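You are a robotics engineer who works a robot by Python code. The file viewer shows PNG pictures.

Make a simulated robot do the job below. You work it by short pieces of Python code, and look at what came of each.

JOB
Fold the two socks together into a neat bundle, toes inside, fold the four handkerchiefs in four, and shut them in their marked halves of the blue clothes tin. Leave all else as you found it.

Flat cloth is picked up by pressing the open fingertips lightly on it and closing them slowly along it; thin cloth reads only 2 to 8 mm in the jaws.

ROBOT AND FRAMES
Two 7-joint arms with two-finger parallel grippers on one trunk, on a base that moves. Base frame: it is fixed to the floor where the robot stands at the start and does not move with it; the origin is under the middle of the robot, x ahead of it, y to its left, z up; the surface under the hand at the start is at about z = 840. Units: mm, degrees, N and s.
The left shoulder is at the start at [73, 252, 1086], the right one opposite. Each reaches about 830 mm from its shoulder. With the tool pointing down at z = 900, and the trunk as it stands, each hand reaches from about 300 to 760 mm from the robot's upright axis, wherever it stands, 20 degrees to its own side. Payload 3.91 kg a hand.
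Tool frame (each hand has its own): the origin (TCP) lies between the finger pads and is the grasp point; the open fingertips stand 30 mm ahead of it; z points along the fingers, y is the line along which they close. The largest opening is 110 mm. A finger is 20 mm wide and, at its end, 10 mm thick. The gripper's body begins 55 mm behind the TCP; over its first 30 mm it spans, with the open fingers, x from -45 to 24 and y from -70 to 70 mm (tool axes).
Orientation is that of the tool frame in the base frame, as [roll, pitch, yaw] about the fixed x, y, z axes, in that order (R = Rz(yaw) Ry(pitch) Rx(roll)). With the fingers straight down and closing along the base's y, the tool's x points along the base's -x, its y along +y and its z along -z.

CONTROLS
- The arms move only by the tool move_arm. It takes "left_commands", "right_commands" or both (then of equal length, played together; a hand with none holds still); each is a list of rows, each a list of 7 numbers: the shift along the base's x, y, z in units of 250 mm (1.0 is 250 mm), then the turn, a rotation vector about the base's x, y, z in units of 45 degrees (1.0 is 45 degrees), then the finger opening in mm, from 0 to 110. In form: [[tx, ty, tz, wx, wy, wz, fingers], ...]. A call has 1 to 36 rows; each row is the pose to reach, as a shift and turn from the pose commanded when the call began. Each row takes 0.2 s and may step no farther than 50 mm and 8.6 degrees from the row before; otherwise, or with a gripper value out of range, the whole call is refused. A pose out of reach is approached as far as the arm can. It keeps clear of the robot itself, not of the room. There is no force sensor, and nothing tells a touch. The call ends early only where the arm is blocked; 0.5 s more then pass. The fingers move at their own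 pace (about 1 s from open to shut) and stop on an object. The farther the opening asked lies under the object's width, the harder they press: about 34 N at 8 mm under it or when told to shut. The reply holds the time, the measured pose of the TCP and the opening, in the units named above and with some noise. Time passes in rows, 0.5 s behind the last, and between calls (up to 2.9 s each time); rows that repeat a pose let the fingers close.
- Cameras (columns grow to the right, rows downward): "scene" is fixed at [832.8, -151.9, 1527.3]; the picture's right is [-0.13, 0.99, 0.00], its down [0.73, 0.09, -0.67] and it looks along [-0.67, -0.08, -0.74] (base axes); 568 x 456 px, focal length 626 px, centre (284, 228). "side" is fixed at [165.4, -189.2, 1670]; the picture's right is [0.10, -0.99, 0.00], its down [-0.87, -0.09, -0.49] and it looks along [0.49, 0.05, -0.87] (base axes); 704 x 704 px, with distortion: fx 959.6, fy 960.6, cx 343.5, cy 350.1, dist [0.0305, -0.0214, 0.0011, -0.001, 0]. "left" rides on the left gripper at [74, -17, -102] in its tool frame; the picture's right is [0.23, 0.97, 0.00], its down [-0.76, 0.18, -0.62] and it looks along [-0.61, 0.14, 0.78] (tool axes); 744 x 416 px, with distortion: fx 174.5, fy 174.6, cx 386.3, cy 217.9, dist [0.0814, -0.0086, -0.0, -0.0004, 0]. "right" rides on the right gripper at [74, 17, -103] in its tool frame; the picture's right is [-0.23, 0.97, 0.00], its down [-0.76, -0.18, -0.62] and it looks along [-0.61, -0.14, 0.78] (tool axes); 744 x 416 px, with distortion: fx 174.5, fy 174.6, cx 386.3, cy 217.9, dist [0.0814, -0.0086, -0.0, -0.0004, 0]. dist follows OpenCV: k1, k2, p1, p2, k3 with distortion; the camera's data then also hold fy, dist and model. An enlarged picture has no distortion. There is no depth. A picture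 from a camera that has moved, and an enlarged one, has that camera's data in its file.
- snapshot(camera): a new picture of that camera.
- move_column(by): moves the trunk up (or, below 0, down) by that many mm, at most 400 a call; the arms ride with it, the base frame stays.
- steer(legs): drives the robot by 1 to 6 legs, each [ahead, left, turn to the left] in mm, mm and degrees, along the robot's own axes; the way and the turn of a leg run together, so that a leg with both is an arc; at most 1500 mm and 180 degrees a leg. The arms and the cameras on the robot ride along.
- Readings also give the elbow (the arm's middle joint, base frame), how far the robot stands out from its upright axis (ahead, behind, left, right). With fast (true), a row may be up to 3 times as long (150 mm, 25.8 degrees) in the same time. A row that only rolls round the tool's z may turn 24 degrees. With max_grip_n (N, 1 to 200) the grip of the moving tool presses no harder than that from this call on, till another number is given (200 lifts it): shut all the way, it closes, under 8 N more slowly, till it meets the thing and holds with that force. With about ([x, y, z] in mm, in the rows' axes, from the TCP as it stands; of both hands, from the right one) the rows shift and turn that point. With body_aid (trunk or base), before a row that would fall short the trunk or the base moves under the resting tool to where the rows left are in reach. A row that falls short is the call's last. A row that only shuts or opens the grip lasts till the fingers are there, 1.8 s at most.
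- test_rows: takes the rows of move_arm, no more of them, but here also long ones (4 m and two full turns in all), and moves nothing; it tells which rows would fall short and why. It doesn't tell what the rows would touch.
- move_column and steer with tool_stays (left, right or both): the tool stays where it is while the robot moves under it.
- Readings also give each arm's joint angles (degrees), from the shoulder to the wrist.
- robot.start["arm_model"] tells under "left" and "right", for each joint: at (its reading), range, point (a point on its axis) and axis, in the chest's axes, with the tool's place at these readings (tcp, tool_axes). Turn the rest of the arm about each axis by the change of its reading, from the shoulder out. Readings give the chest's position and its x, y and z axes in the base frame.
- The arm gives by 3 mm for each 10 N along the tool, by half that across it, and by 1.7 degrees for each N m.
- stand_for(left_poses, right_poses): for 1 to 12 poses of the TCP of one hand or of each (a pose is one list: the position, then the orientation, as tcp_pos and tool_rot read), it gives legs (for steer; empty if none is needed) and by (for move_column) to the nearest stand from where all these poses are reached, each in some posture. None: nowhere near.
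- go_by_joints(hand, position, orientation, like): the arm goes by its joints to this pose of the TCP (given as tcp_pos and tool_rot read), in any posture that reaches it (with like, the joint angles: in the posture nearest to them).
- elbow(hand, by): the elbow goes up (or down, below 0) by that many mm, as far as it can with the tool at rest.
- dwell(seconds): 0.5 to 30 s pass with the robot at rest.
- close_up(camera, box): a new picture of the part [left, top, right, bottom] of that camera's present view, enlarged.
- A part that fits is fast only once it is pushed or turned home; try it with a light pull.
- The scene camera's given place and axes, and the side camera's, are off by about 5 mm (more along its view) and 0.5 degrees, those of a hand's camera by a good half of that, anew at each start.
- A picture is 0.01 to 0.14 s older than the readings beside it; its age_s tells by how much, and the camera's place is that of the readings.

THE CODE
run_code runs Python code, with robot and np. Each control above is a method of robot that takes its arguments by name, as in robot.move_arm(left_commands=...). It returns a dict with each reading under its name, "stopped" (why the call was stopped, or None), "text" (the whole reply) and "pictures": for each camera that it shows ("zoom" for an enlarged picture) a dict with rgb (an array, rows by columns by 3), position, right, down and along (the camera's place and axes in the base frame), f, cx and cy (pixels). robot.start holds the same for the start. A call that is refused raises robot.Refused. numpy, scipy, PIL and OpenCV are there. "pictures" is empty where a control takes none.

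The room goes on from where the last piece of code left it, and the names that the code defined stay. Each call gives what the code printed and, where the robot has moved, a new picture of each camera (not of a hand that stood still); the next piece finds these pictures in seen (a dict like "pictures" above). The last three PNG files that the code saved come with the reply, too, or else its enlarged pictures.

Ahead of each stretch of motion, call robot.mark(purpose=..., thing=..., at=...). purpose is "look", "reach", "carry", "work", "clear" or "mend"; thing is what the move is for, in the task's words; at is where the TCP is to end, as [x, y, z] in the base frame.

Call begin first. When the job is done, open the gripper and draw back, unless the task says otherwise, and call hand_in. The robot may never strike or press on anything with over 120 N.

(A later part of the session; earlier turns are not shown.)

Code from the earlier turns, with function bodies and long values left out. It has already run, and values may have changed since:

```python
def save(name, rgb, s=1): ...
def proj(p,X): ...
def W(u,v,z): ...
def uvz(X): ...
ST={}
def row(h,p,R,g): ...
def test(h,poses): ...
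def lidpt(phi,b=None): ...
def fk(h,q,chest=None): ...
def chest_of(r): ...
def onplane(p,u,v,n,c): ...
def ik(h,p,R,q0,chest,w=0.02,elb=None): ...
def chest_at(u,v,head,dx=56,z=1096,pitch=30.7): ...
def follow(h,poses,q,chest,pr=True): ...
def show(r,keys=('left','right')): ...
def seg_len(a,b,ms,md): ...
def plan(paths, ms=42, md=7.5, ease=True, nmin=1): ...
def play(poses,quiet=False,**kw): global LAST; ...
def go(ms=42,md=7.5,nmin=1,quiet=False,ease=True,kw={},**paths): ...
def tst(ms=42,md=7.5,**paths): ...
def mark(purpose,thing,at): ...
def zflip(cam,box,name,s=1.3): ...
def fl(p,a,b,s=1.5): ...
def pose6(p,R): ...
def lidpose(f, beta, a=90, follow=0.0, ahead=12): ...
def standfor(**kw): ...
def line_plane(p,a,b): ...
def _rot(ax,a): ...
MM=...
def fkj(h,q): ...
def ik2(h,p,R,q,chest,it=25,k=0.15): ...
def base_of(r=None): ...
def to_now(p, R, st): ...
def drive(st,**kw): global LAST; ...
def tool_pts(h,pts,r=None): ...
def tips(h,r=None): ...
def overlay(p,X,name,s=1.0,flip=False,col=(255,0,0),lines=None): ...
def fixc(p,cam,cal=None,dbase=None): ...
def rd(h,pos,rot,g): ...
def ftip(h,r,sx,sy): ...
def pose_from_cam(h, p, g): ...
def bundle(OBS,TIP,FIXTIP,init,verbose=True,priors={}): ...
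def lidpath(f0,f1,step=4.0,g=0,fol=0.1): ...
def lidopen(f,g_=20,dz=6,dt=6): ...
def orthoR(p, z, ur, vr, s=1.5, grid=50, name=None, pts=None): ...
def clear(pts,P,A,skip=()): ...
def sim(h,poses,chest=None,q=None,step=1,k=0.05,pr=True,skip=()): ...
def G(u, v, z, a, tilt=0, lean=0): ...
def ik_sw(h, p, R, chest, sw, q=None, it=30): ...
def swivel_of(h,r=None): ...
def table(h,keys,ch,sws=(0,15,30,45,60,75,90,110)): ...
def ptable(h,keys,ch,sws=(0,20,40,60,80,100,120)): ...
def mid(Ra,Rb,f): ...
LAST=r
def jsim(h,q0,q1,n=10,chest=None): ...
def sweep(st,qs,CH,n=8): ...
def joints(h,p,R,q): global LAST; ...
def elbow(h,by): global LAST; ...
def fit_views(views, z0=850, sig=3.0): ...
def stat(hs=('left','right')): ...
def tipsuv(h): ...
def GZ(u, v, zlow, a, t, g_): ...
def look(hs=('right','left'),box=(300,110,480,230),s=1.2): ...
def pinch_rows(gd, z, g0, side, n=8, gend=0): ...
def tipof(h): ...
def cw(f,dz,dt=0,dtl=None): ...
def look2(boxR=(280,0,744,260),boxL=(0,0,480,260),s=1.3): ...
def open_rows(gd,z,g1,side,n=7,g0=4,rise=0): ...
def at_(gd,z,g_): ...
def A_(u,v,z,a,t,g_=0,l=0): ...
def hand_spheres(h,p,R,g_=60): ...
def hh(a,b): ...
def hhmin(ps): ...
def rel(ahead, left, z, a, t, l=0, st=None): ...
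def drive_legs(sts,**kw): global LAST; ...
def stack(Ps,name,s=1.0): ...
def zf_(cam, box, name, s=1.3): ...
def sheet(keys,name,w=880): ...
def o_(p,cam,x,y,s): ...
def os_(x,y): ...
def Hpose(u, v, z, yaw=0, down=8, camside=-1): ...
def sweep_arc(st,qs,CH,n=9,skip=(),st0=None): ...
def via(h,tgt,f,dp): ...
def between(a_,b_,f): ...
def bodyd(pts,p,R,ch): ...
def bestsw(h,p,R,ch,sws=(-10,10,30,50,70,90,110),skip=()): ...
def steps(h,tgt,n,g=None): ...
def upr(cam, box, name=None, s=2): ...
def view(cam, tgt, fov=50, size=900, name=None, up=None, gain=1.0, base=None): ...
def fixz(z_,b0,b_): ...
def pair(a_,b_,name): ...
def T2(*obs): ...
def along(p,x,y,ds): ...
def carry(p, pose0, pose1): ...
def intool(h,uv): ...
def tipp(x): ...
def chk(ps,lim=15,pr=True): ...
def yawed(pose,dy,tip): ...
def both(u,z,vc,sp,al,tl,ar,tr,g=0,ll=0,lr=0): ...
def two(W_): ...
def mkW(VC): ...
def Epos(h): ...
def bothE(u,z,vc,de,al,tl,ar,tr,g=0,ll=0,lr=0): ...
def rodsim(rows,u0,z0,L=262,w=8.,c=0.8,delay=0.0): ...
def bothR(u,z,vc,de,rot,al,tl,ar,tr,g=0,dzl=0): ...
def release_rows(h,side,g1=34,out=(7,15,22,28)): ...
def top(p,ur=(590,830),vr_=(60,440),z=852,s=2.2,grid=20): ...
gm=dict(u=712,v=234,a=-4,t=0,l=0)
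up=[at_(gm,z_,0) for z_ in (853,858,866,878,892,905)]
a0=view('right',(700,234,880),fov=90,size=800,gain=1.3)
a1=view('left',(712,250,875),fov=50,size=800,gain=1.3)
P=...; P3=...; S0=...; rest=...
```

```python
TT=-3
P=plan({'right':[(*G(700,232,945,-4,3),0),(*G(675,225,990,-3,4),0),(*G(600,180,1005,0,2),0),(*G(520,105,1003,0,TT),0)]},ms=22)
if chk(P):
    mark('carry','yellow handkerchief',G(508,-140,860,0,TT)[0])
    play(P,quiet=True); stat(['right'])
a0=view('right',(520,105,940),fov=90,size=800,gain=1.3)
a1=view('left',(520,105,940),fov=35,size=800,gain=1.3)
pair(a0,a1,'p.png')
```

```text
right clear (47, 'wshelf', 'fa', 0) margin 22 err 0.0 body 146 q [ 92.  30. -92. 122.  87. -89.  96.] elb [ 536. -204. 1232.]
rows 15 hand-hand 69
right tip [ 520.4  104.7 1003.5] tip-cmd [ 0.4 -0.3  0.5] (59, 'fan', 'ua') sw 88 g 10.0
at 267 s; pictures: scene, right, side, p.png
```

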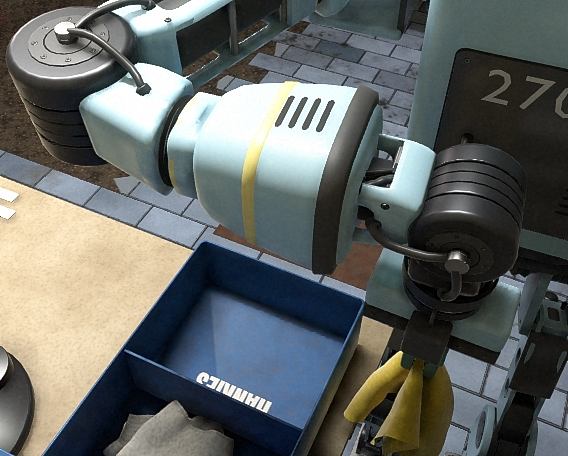

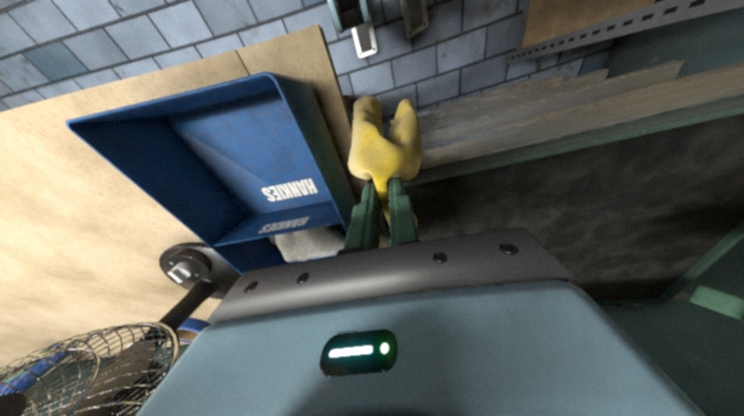

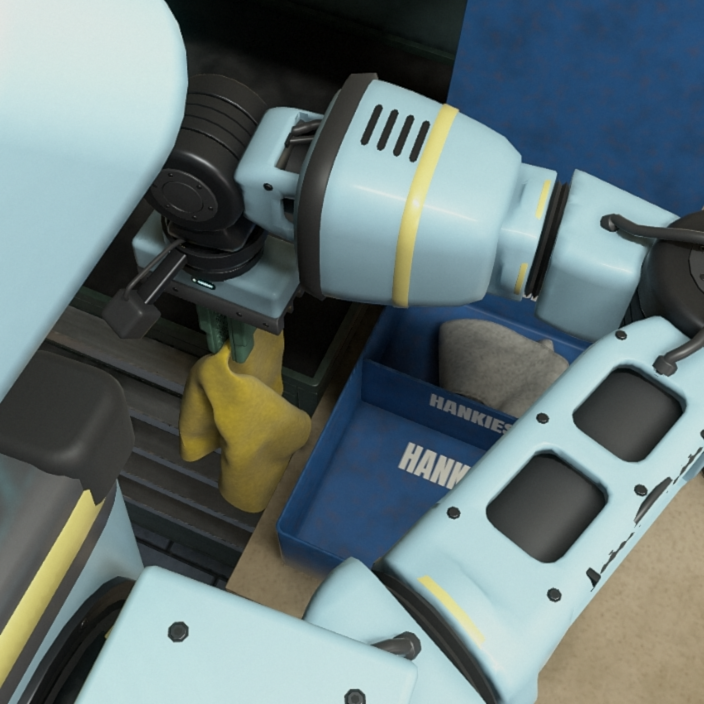

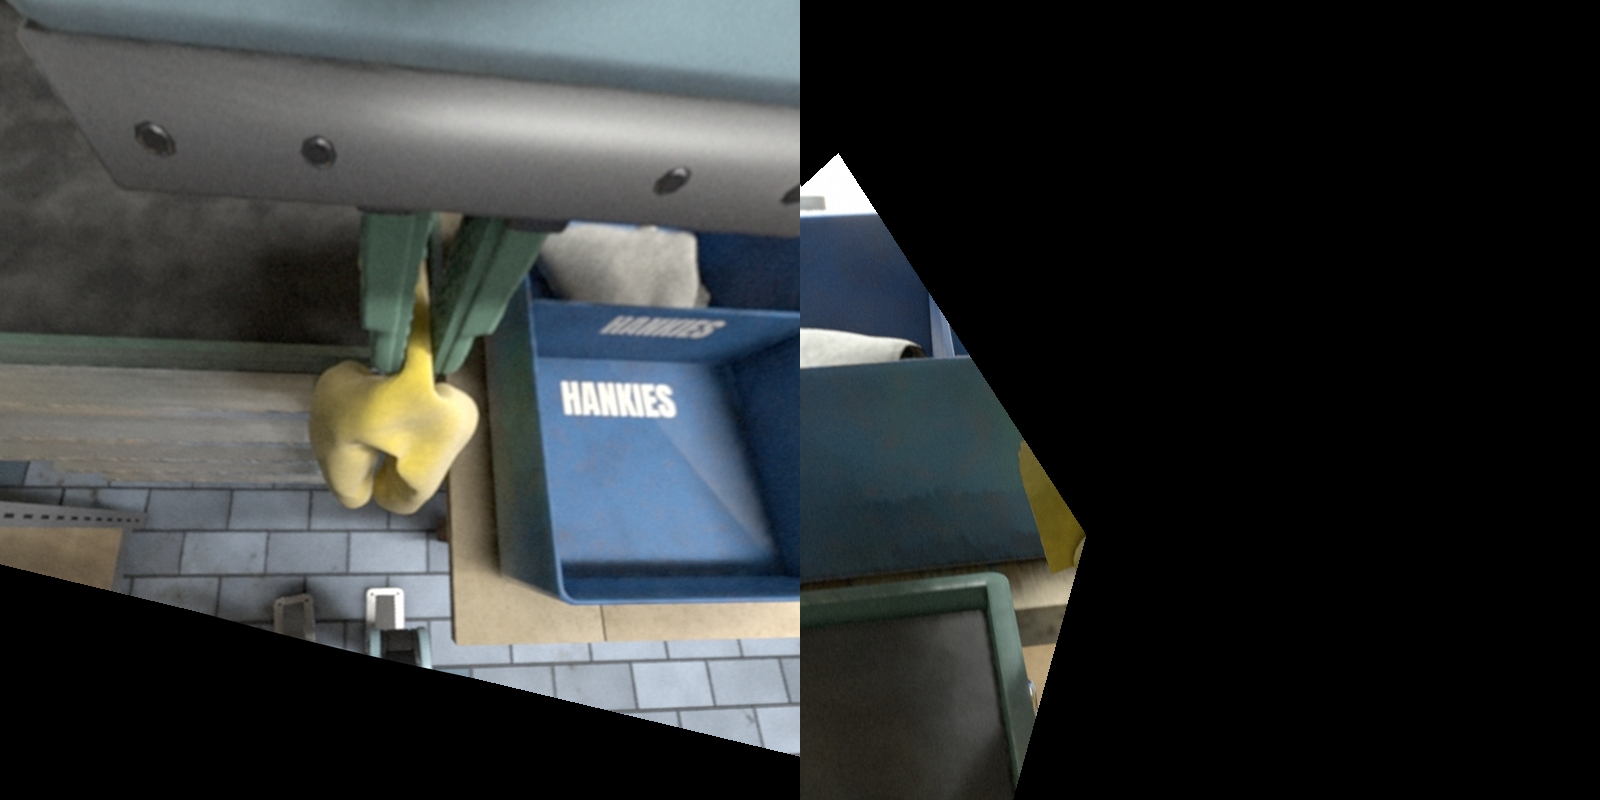

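```python
a0=view('side',(520,105,940),fov=16,size=800,gain=1.3)
a1=view('scene',(520,105,950),fov=16,size=800,gain=1.1)
pair(a0,a1,'p.png')
a2=view('right',(510,105,950),fov=45,size=800,gain=1.2,name='p2.png')
```

```text
at 269 s; pictures: p.png, p2.png
```

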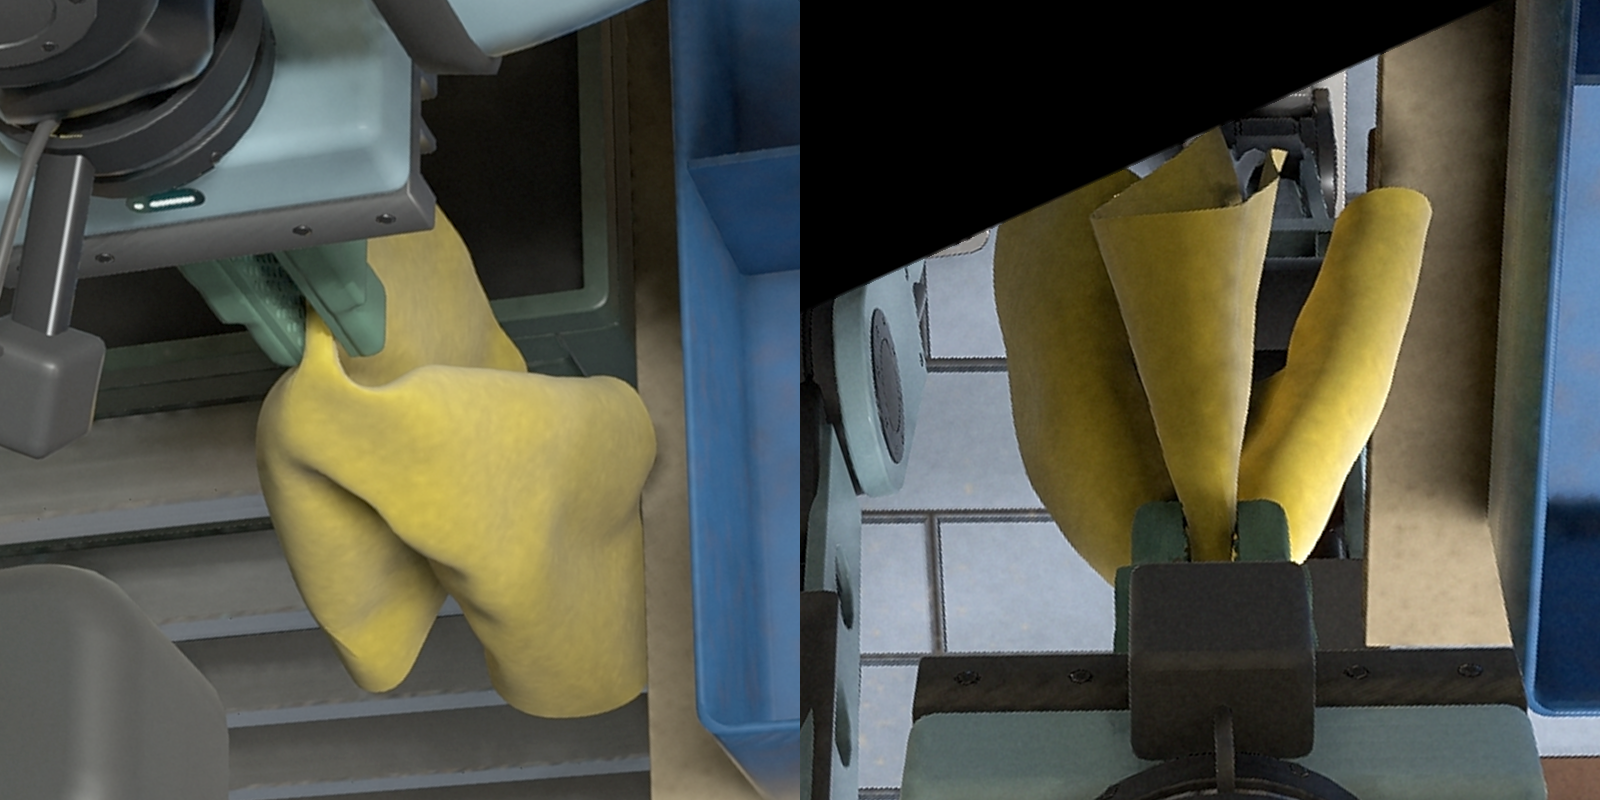

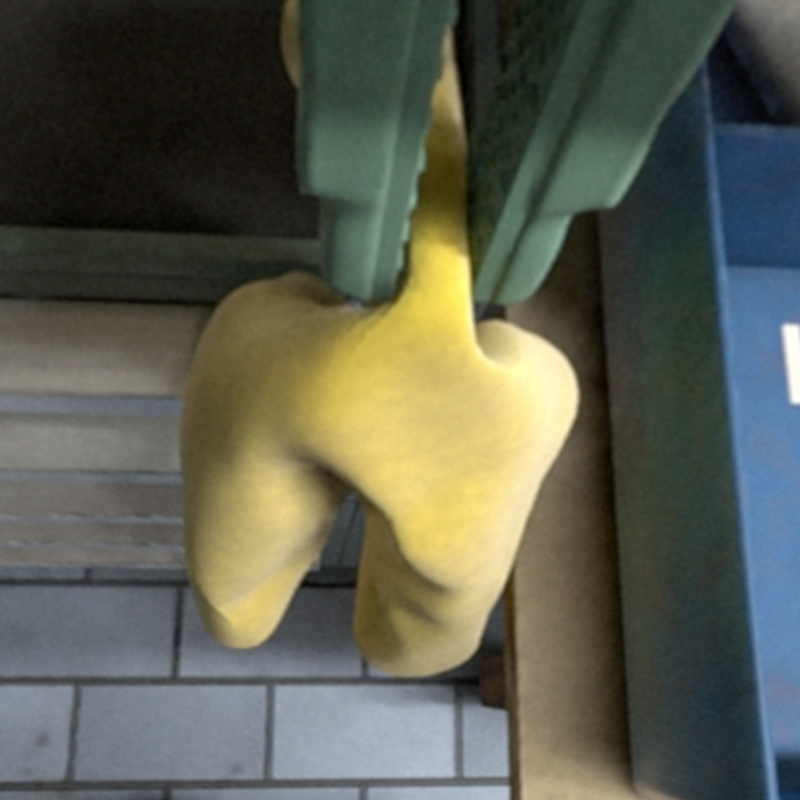

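```python
print(T2((a0,380,690),(a2,240,645)),T2((a0,570,715),(a2,420,675)))
print(T2((a0,655,440),(a1,600,190)),T2((a2,578,400),(a1,600,190)))
pl=robot.snapshot(camera='left')['pictures']['left']; save('l.png',pl['rgb'],2)
a3=view('left',(550,105,880),fov=40,size=800,gain=1.5,name='p.png')
```

```text
(array([464.1, 142.4, 840.4]), [1.2, 1.2]) (array([456. ,  85.8, 821.3]), [0.8, 0.8])
(array([530.4,  49.8, 857. ]), [1.7, 1.7]) (array([535.3,  48.5, 872.3]), [4.4, 4.4])
at 269 s; pictures: l.png, p.png
```

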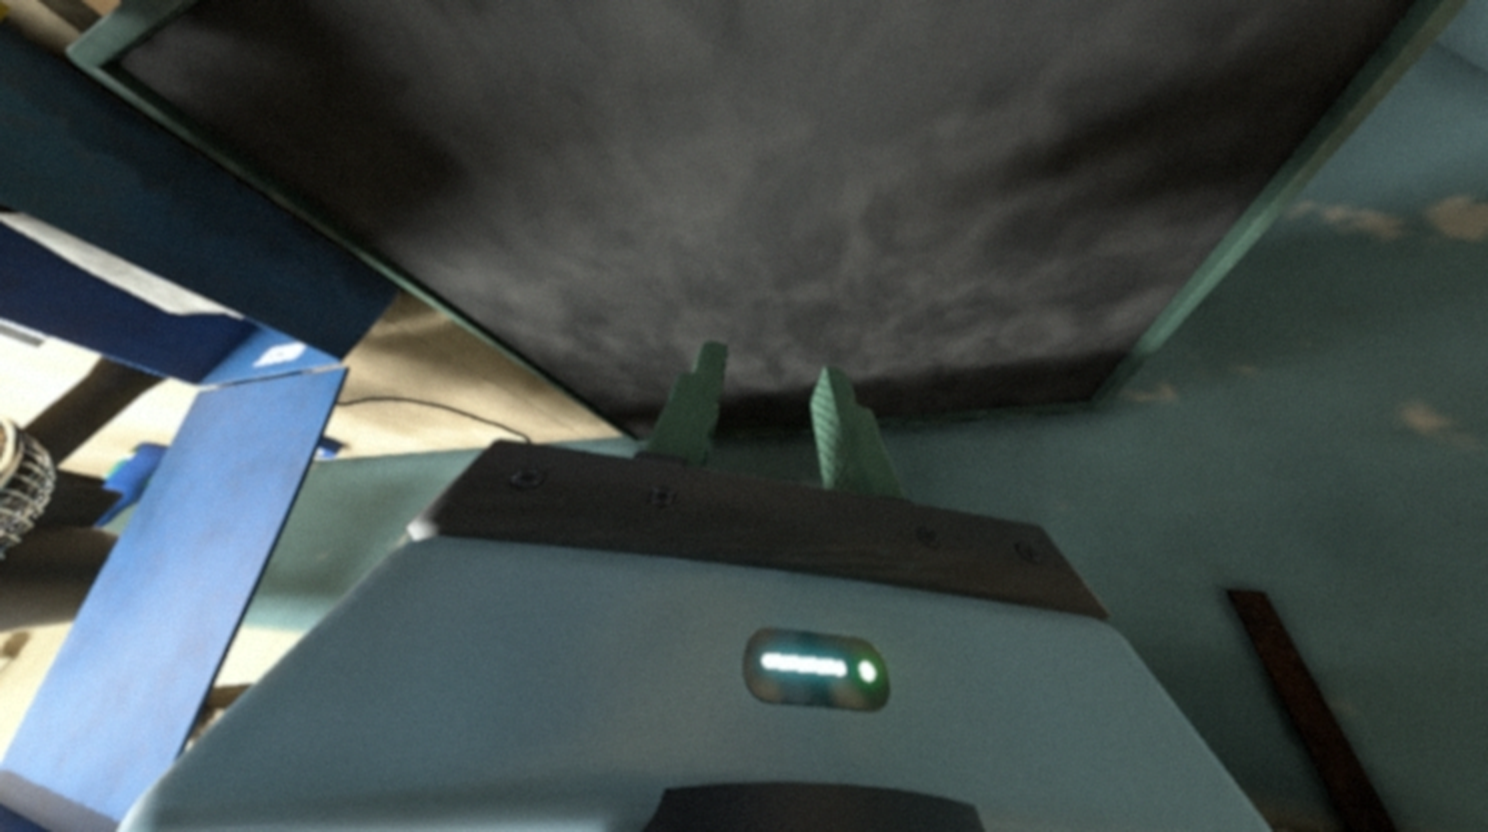

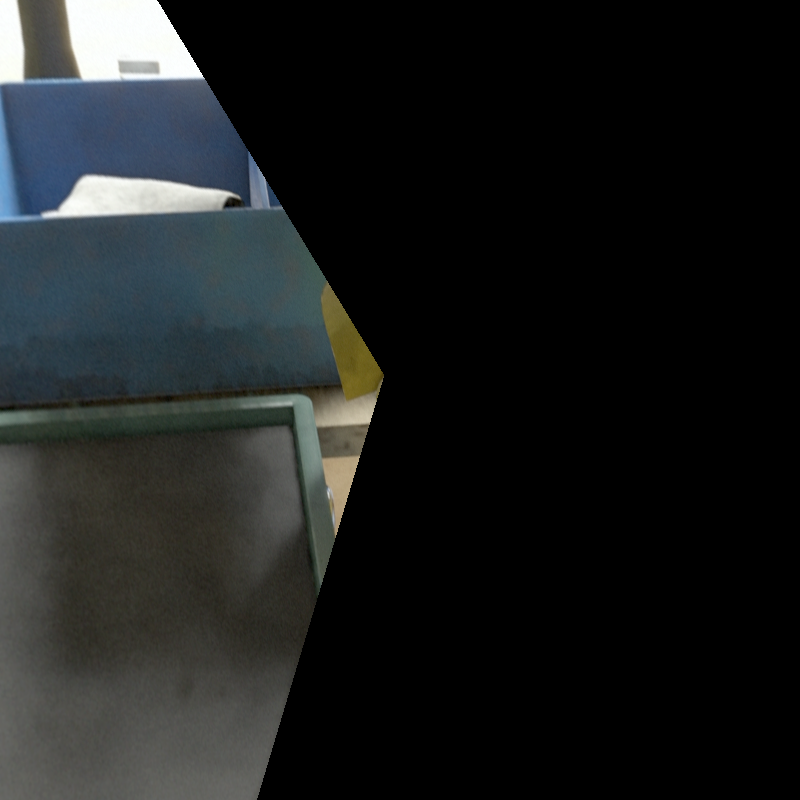

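```python
ch=chest_of(LAST)
print(MM['right']['lo'],MM['right']['hi']); print(MM['left']['lo'],MM['left']['hi'])
print('shoulders',uvz(fk('left',LAST['left_joint angles'],ch)[2][1]).round(),uvz(fk('right',LAST['right_joint angles'],ch)[2][1]).round())
print('LEFT horizontal grasps')
for (u,v,z) in [(660,280,1050),(700,280,1050),(660,220,1050),(700,330,1050),(660,280,1000),(660,280,1100)]:
    s=f'{u,v,z} '
    for a in (0,-20,-40,-60,-80):
        b=bestsw('left',*G(u,v,z,a,86),ch,sws=(-10,10,30,50)); s+=f'| a{a}: {b[0]:.0f} sw{b[1]} {b[2]} '
    print(s)
print('RIGHT holds')
for (u,v,z) in [(680,240,1190),(700,240,1150)]:
  for t in (0,25,50):
    s=f'{u,v,z} t{t} '
    for a in (0,30,60,90,120):
        b=bestsw('right',*G(u,v,z,a,t),ch,sws=(30,50,70,90,110)); s+=f'| a{a}: {b[0]:.0f} sw{b[1]} {b[2]} '
    print(s)
```

```text
[ -66.  -23. -147.    2. -164. -115. -172.] [170. 147. 147. 144. 164. 115. 172.]
[ -66.  -23. -147.    2. -164. -115. -172.] [170. 147. 147. 144. 164. 115. 172.]
shoulders [ 186.  417. 1259.] [ 224.  -86. 1259.]
LEFT horizontal grasps
(660, 280, 1050) | a0: 56 sw50 j4 | a-20: 49 sw10 j4 | a-40: 65 sw30 j4 | a-60: 95 sw10 j2 | a-80: 90 sw10 rpof 
(700, 280, 1050) | a0: 76 sw30 j4 | a-20: 70 sw10 j4 | a-40: 88 sw30 j4 | a-60: 94 sw10 j2 | a-80: 93 sw10 j6 
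(660, 220, 1050) | a0: 74 sw50 j4 | a-20: 59 sw10 j4 | a-40: 68 sw30 j4 | a-60: 92 sw30 rb3u | a-80: 92 sw30 rpof 
(700, 330, 1050) | a0: 66 sw30 j4 | a-20: 66 sw10 j4 | a-40: 90 sw10 j4 | a-60: 72 sw10 rpof | a-80: 60 sw10 rpof 
(660, 280, 1000) | a0: 76 sw30 j4 | a-20: 69 sw10 j4 | a-40: 76 sw10 cabh | a-60: 76 sw10 cabh | a-80: 74 sw10 cabf 
(660, 280, 1100) | a0: 40 sw50 j4 | a-20: 32 sw10 j4 | a-40: 50 sw30 j4 | a-60: 87 sw10 j4 | a-80: 89 sw10 rpof 
RIGHT holds
(680, 240, 1190) t0 | a0: 66 sw110 j2 | a30: 66 sw110 j2 | a60: 66 sw110 j2 | a90: 66 sw110 j2 | a120: 66 sw110 j2 
(680, 240, 1190) t25 | a0: 85 sw110 j2 | a30: 107 sw110 j2 | a60: 119 sw110 j2 | a90: 101 sw90 wshh | a120: 82 sw110 wshh 
(680, 240, 1190) t50 | a0: 73 sw110 j6 | a30: 90 sw110 j4 | a60: 104 sw110 j4 | a90: 79 sw50 wshh | a120: 30 sw50 wshh 
(700, 240, 1150) t0 | a0: 63 sw110 j2 | a30: 63 sw110 j2 | a60: 63 sw110 j2 | a90: 63 sw110 j2 | a120: 63 sw110 j2 
(700, 240, 1150) t25 | a0: 83 sw110 j2 | a30: 105 sw110 j2 | a60: 81 sw70 wshh | a90: 58 sw70 wshh | a120: 38 sw70 wshh 
(700, 240, 1150) t50 | a0: 84 sw110 j6 | a30: 98 sw110 j4 | a60: 86 sw50 wshh | a90: 40 sw30 wshh | a120: 3 sw30 wshh
at 269 s; pictures: none, as the robot has not moved
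```

```python
P=plan({'right':[(*G(530,125,1080,15,0),0),(*G(590,170,1150,50,10),0),(*G(690,200,1190,90,22),0)],
        'left':[(*G(700,425,1030,-40,45),40),(*G(675,410,1050,-55,68),38),(*G(655,375,1065,-66,86),36)]},ms=30,md=7)
if chk(P):
    mark('mend','yellow handkerchief',P['left'][-1][0])
    play(P,quiet=True); stat()
```

```text
right clear (58, 'fan', 'ua', 0) margin 21 err 0.0 body 143 q [101.  18. -72.  81.  99. -89. -21.] elb [ 552. -138. 1289.]
left clear (10, 'rpost', 'fa', 8) margin 14 err 0.0 body 188 q [ 22.  16.   8. 102.  95. -79. -60.] elb [287. 523. 958.]
rows 16 hand-hand 197
at 269 s; pictures: none, as the robot has not moved
```

```python
P=plan({'right':[(*G(530,125,1080,15,0),0),(*G(590,165,1150,50,10),0),(*G(690,190,1190,90,22),0)],
        'left':[(*G(705,395,1030,-33,45),40),(*G(690,370,1050,-48,68),38),(*G(660,350,1065,-64,86),36)]},ms=30,md=7)
if chk(P):
    mark('mend','yellow handkerchief',P['left'][-1][0])
    play(P,quiet=True); stat()
```

```text
right clear (58, 'fan', 'ua', 0) margin 21 err 0.0 body 143 q [101.  20. -71.  82.  99. -90. -21.] elb [ 551. -147. 1288.]
left clear (40, 'rpost', 'fa', 13) margin 14 err 0.0 body 191 q [ 21.  18.   3. 105.  93. -71. -58.] elb [281. 526. 958.]
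rows 16 hand-hand 178
left tip [ 660.9  350.3 1064.7] tip-cmd [ 0.9  0.3 -0.3] (43, 'rpost', 'fa') sw 16 g 35.9
right tip [ 690.6  191.  1190.5] tip-cmd [0.6 1.  0.5] (80, 'fan', 'ua') sw 76 g 10.4
at 272 s; pictures: scene, right, left, side
```

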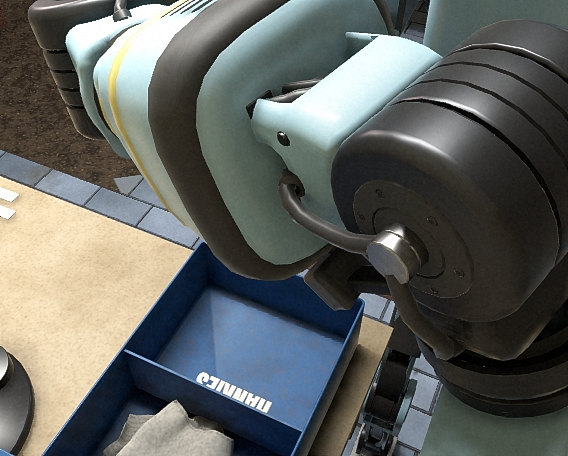

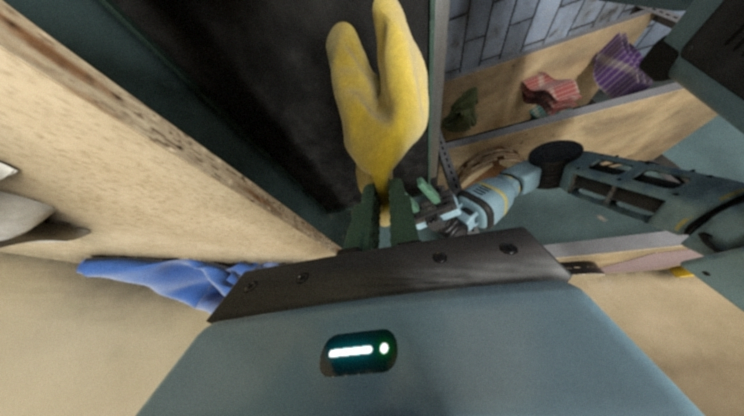

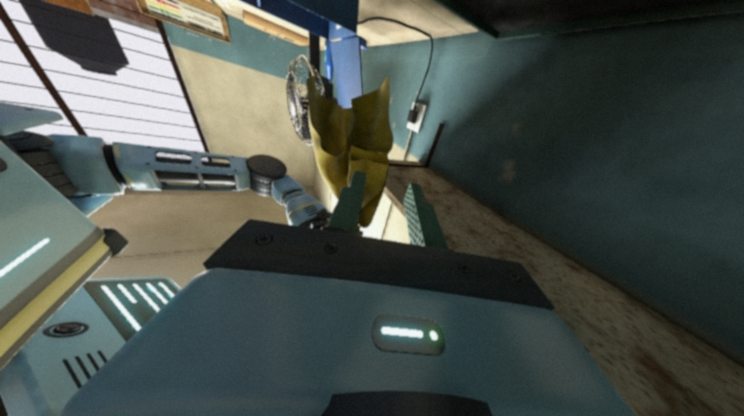

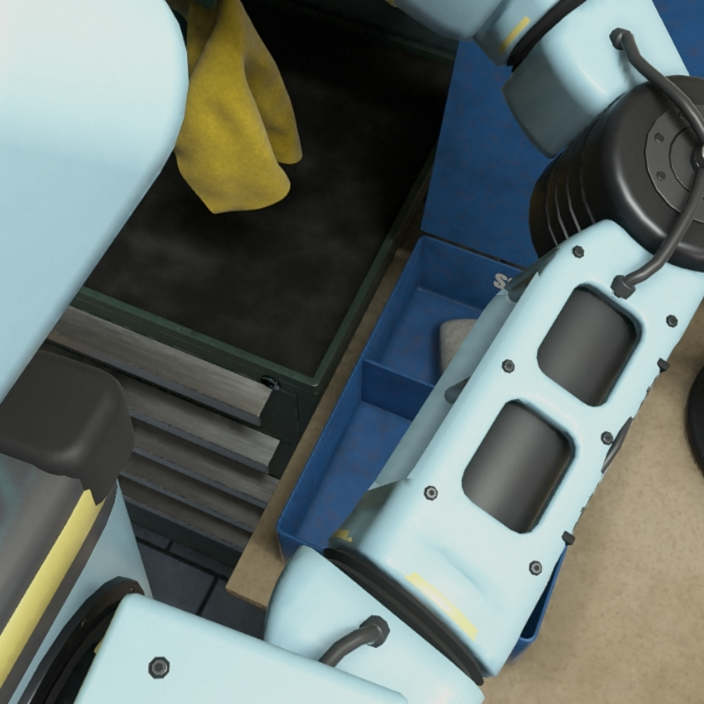

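```python
L0=view('left',(690,190,1060),fov=62,size=1000,gain=1.8,name='p.png')
S0v=view('side',(690,190,1050),fov=18,size=800,gain=1.4)
R0v=view('right',(690,190,1050),fov=60,size=800,gain=1.3)
pair(S0v,R0v,'p2.png')
```

```text
at 275 s; pictures: p.png, p2.png
```

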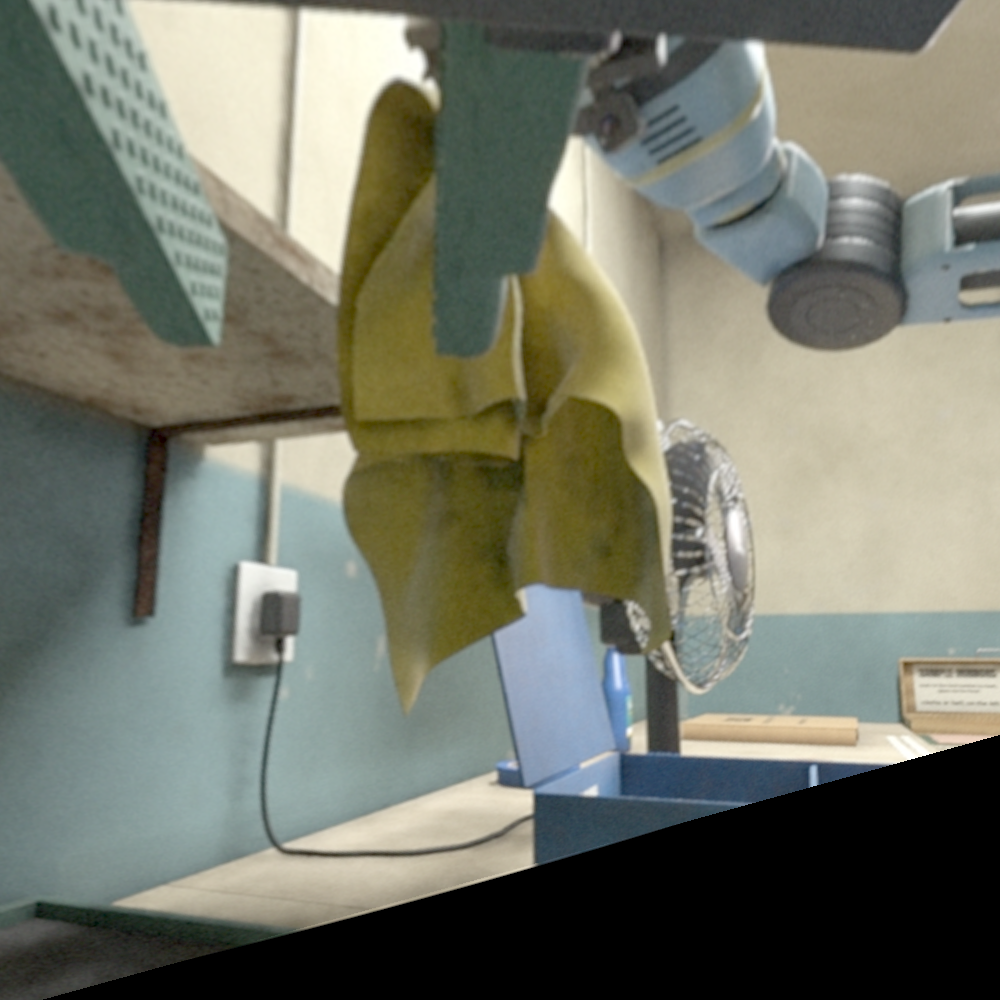

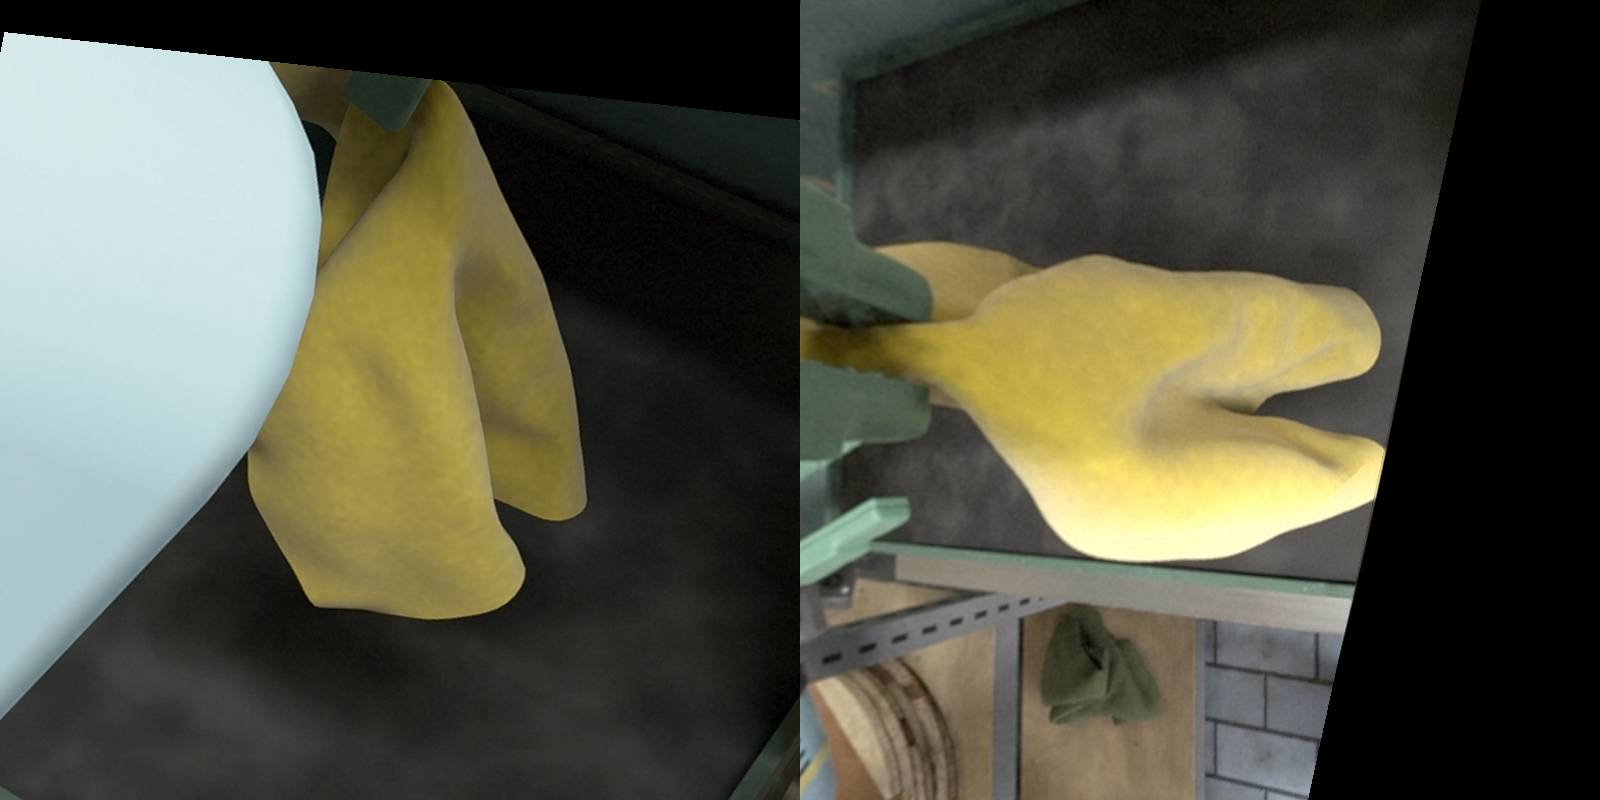

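```python
C,e=T2((L0,692,693),(S0v,317,605)); print('C',C,e)
L1=view('left',C+np.array([5,0,30]),fov=26,size=800,gain=1.8)
S1v=view('side',C+np.array([5,0,30]),fov=9,size=800,gain=1.6)
pair(L1,S1v,'p.png')
```

```text
C [630.  186.2 995.5] [6.8, 6.8]
at 275 s; pictures: p.png
```

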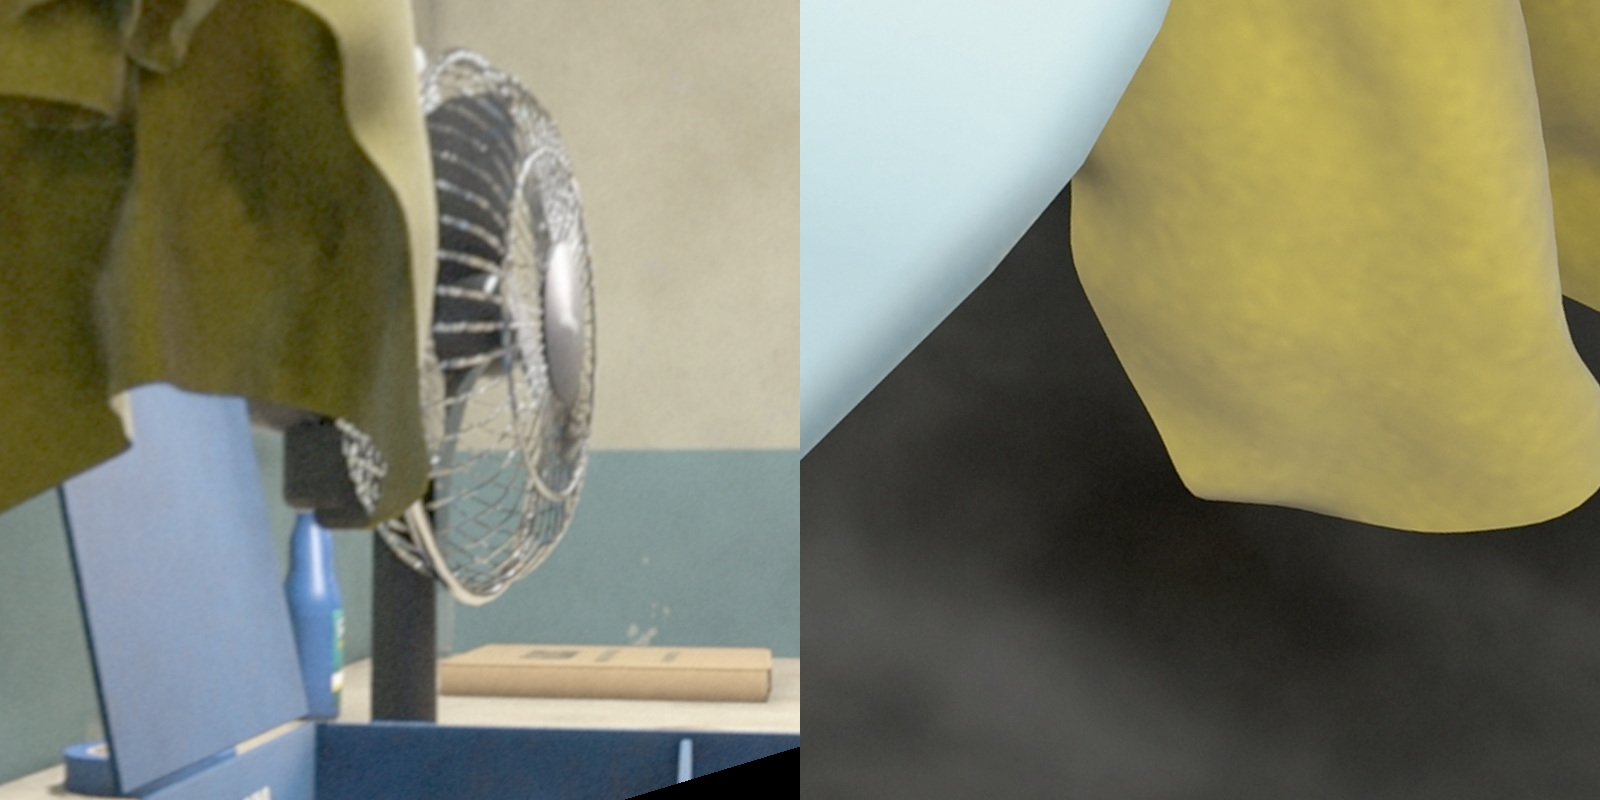

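```python
print('C bend',T2((L1,425,490),(S1v,397,493)))
print('edge up',T2((L1,405,220),(S1v,272,250)),T2((L1,345,120),(S1v,272,180)))
print('hem',T2((L1,250,400),(S1v,790,490)))
print('C tip ray',along(L1,372,527,[270,290,310]))
print('D ray',along(L0,408,715,[260,280,300,320,340]))
for X in along(L0,408,715,[260,280,300,320,340]): print(X, np.linalg.norm(X-np.array([690,190,1195])).round(), proj(S0v,W(*X)[None]).round(), proj(R0v,W(*X)[None]).round())
L2=view('left',(720,190,1010),fov=26,size=900,gain=1.9,name='p.png')
```

```text
C bend (array([ 630.4,  182.7, 1009.9]), [1.1, 1.1])
edge up (array([ 630.3,  208.3, 1051.5]), [0.2, 0.2]) (array([ 636.7,  212.3, 1064.5]), [2.8, 2.8])
hem (array([ 668.6,  129.4, 1025.1]), [9.2, 9.2])
C tip ray [array([ 636.,  204., 1004.]), array([ 640.,  184., 1004.]), array([ 644.,  165., 1005.])]
D ray [array([701., 237., 986.]), array([710., 220., 985.]), array([720., 202., 984.]), array([729., 184., 983.]), array([738., 166., 981.])]
[701. 237. 986.] 215.0 [[308. 448.]] [[372. 389.]]
[710. 220. 985.] 213.0 [[361. 454.]] [[404. 369.]]
[720. 202. 984.] 213.0 [[418. 459.]] [[439. 346.]]
[729. 184. 983.] 216.0 [[474. 466.]] [[475. 325.]]
[738. 166. 981.] 221.0 [[529. 475.]] [[514. 303.]]
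at 275 s; pictures: p.png
```

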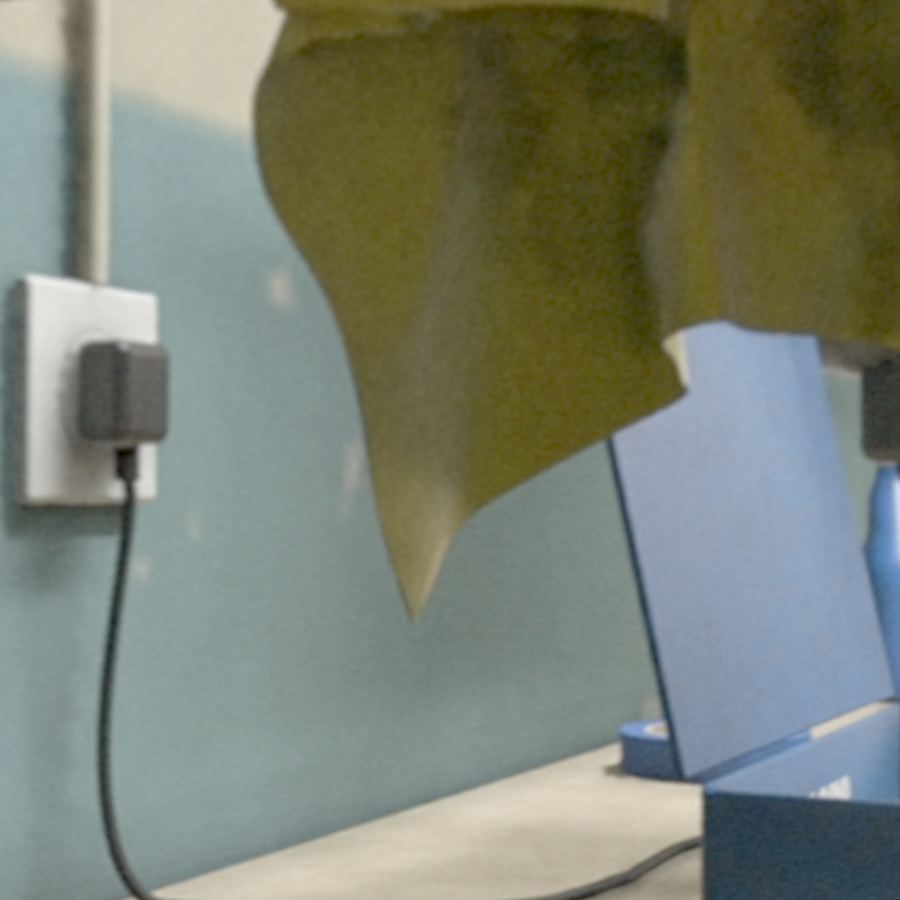

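```python
def moved(X,pose0,pose1):
    # a point of the hanging cloth after its hand was shifted and yawed
    return uvz(pose1[0]+(pose1[1]*pose0[1].inv()).apply(W(*X)-pose0[0]))
def grab(X,a,t,xz=(8,14),back=0,y=0,l=0):
    R=G(0,0,0,a,t,l)[1]; return W(*X)-R.apply([xz[0],y,xz[1]+back]),R
R0p=tuple(ST['right'][:2]); R1p=yawed(R0p,15,(705,205,1245))
Cb=moved((630.4,182.7,1009.9),R0p,R1p); print(Cb)
pre=grab(Cb,-70,100,back=70); fin=grab(Cb,-70,100)
P=plan({'right':[(*R1p,0)],'left':[(*pre,32)]},ms=16,md=4)
if chk(P) and chk({'left':P['left']+[(*fin,32)]*2,'right':P['right']+[(*R1p,0)]*2}):
    mark('mend','yellow handkerchief',fin[0])
    play(P,quiet=True); stat()
```

```text
[ 649.3  182.5 1064.9]
right clear (77, 'lid7', 'hand', 1) margin 16 err 0.0 body 239 q [107.  11. -69.  63. 104. -99. -43.] elb [ 552.  -96. 1323.]
left clear (50, 'rpost', 'fa', 0) margin 25 err 0.0 body 99 q [ 16.   2.  -3. 105.  95. -68. -69.] elb [262. 435. 934.]
rows 9 hand-hand 174
left clear (50, 'rpost', 'fa', 0) margin 20 err 0.0 body 70 q [ 20.  -3. -10. 101.  88. -63. -68.] elb [288. 401. 941.]
right clear (77, 'lid7', 'hand', 1) margin 16 err 0.0 body 239 q [107.  11. -69.  63. 105. -98. -43.] elb [ 551.  -96. 1324.]
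rows 11 hand-hand 157
left tip [ 631.8  233.9 1063. ] tip-cmd [ 1.1  0.1 -0.4] (101, 'cab', 'fa') sw 4 g 31.8
right tip [ 705.7  205.6 1244.9] tip-cmd [ 0.7  0.6 -0.1] (91, 'lid7', 'hand') sw 73 g 10.4
at 277 s; pictures: scene, right, left, side
```

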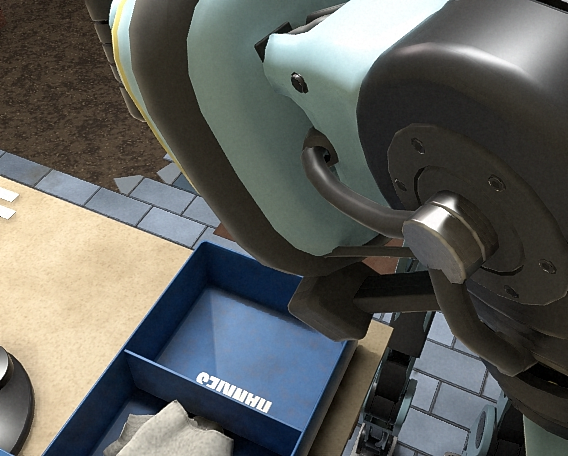

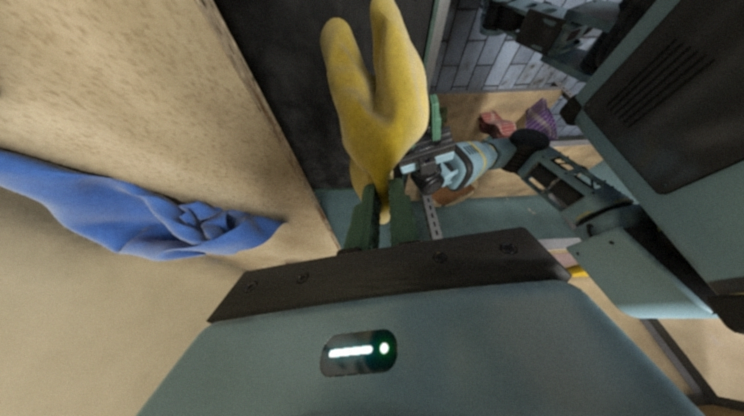

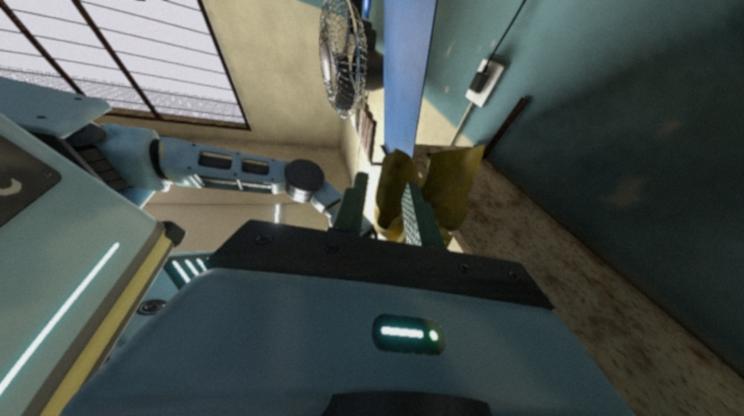

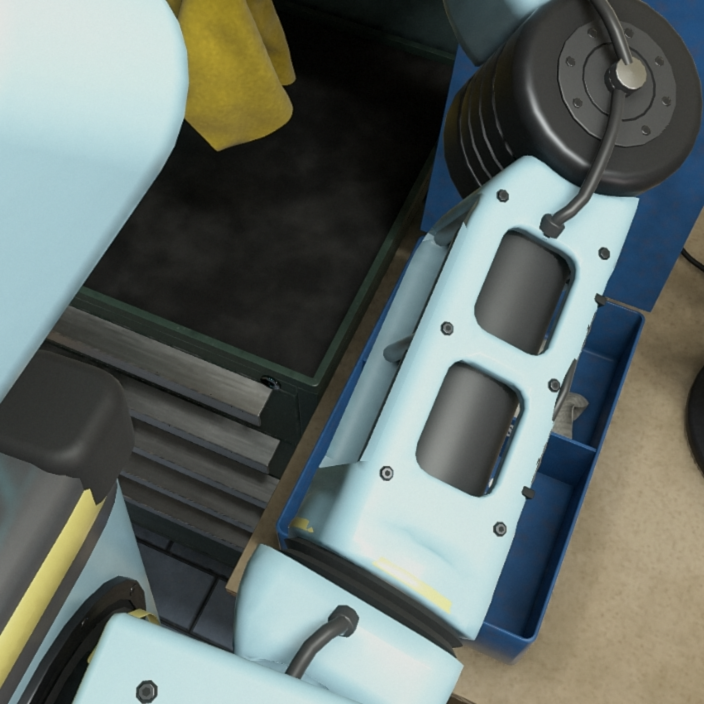

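```python
L3=view('left',Cb+np.array([0,0,15]),fov=45,size=800,gain=1.8)
S3=view('side',Cb+np.array([0,0,15]),fov=12,size=800,gain=1.6)
pair(L3,S3,'p.png')
print(proj(L3,W(*Cb)[None]),proj(S3,W(*Cb)[None]))
```

```text
[[399.5 460. ]] [[399.5 447. ]]
at 278 s; pictures: p.png
```

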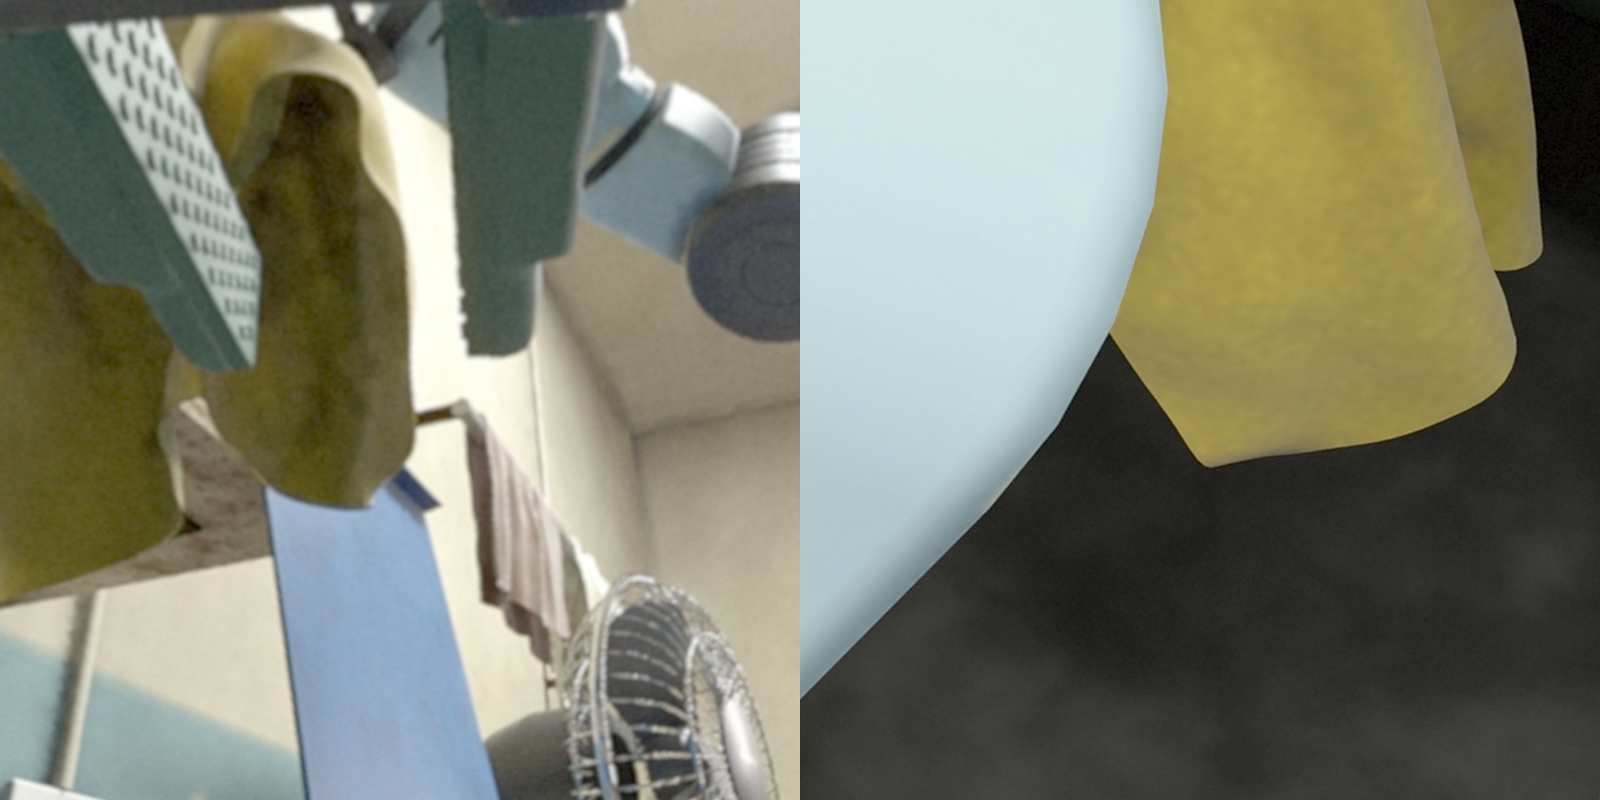

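```python
L1c=carry(L1,R0p,R1p)
print('bend',T2((L3,412,450),(S3,408,466)),T2((L3,412,450),(L1c,425,490)))
print('low pt',T2((L3,370,505),(L1c,372,527)))
X=T2((L3,370,505),(L1c,372,527))[0]; print(proj(S3,W(*X)[None]))
L4=view('left',Cb+np.array([0,-5,0]),fov=14,size=800,gain=1.8,name='p.png')
```

```text
bend (array([ 646.6,  178.9, 1066.8]), [2.0, 2.0]) (array([ 647.2,  185.1, 1065.4]), [1.8, 1.8])
low pt (array([ 661.1,  176.7, 1059.6]), [1.8, 1.8])
[[453.8 441.7]]
at 278 s; pictures: p.png
```

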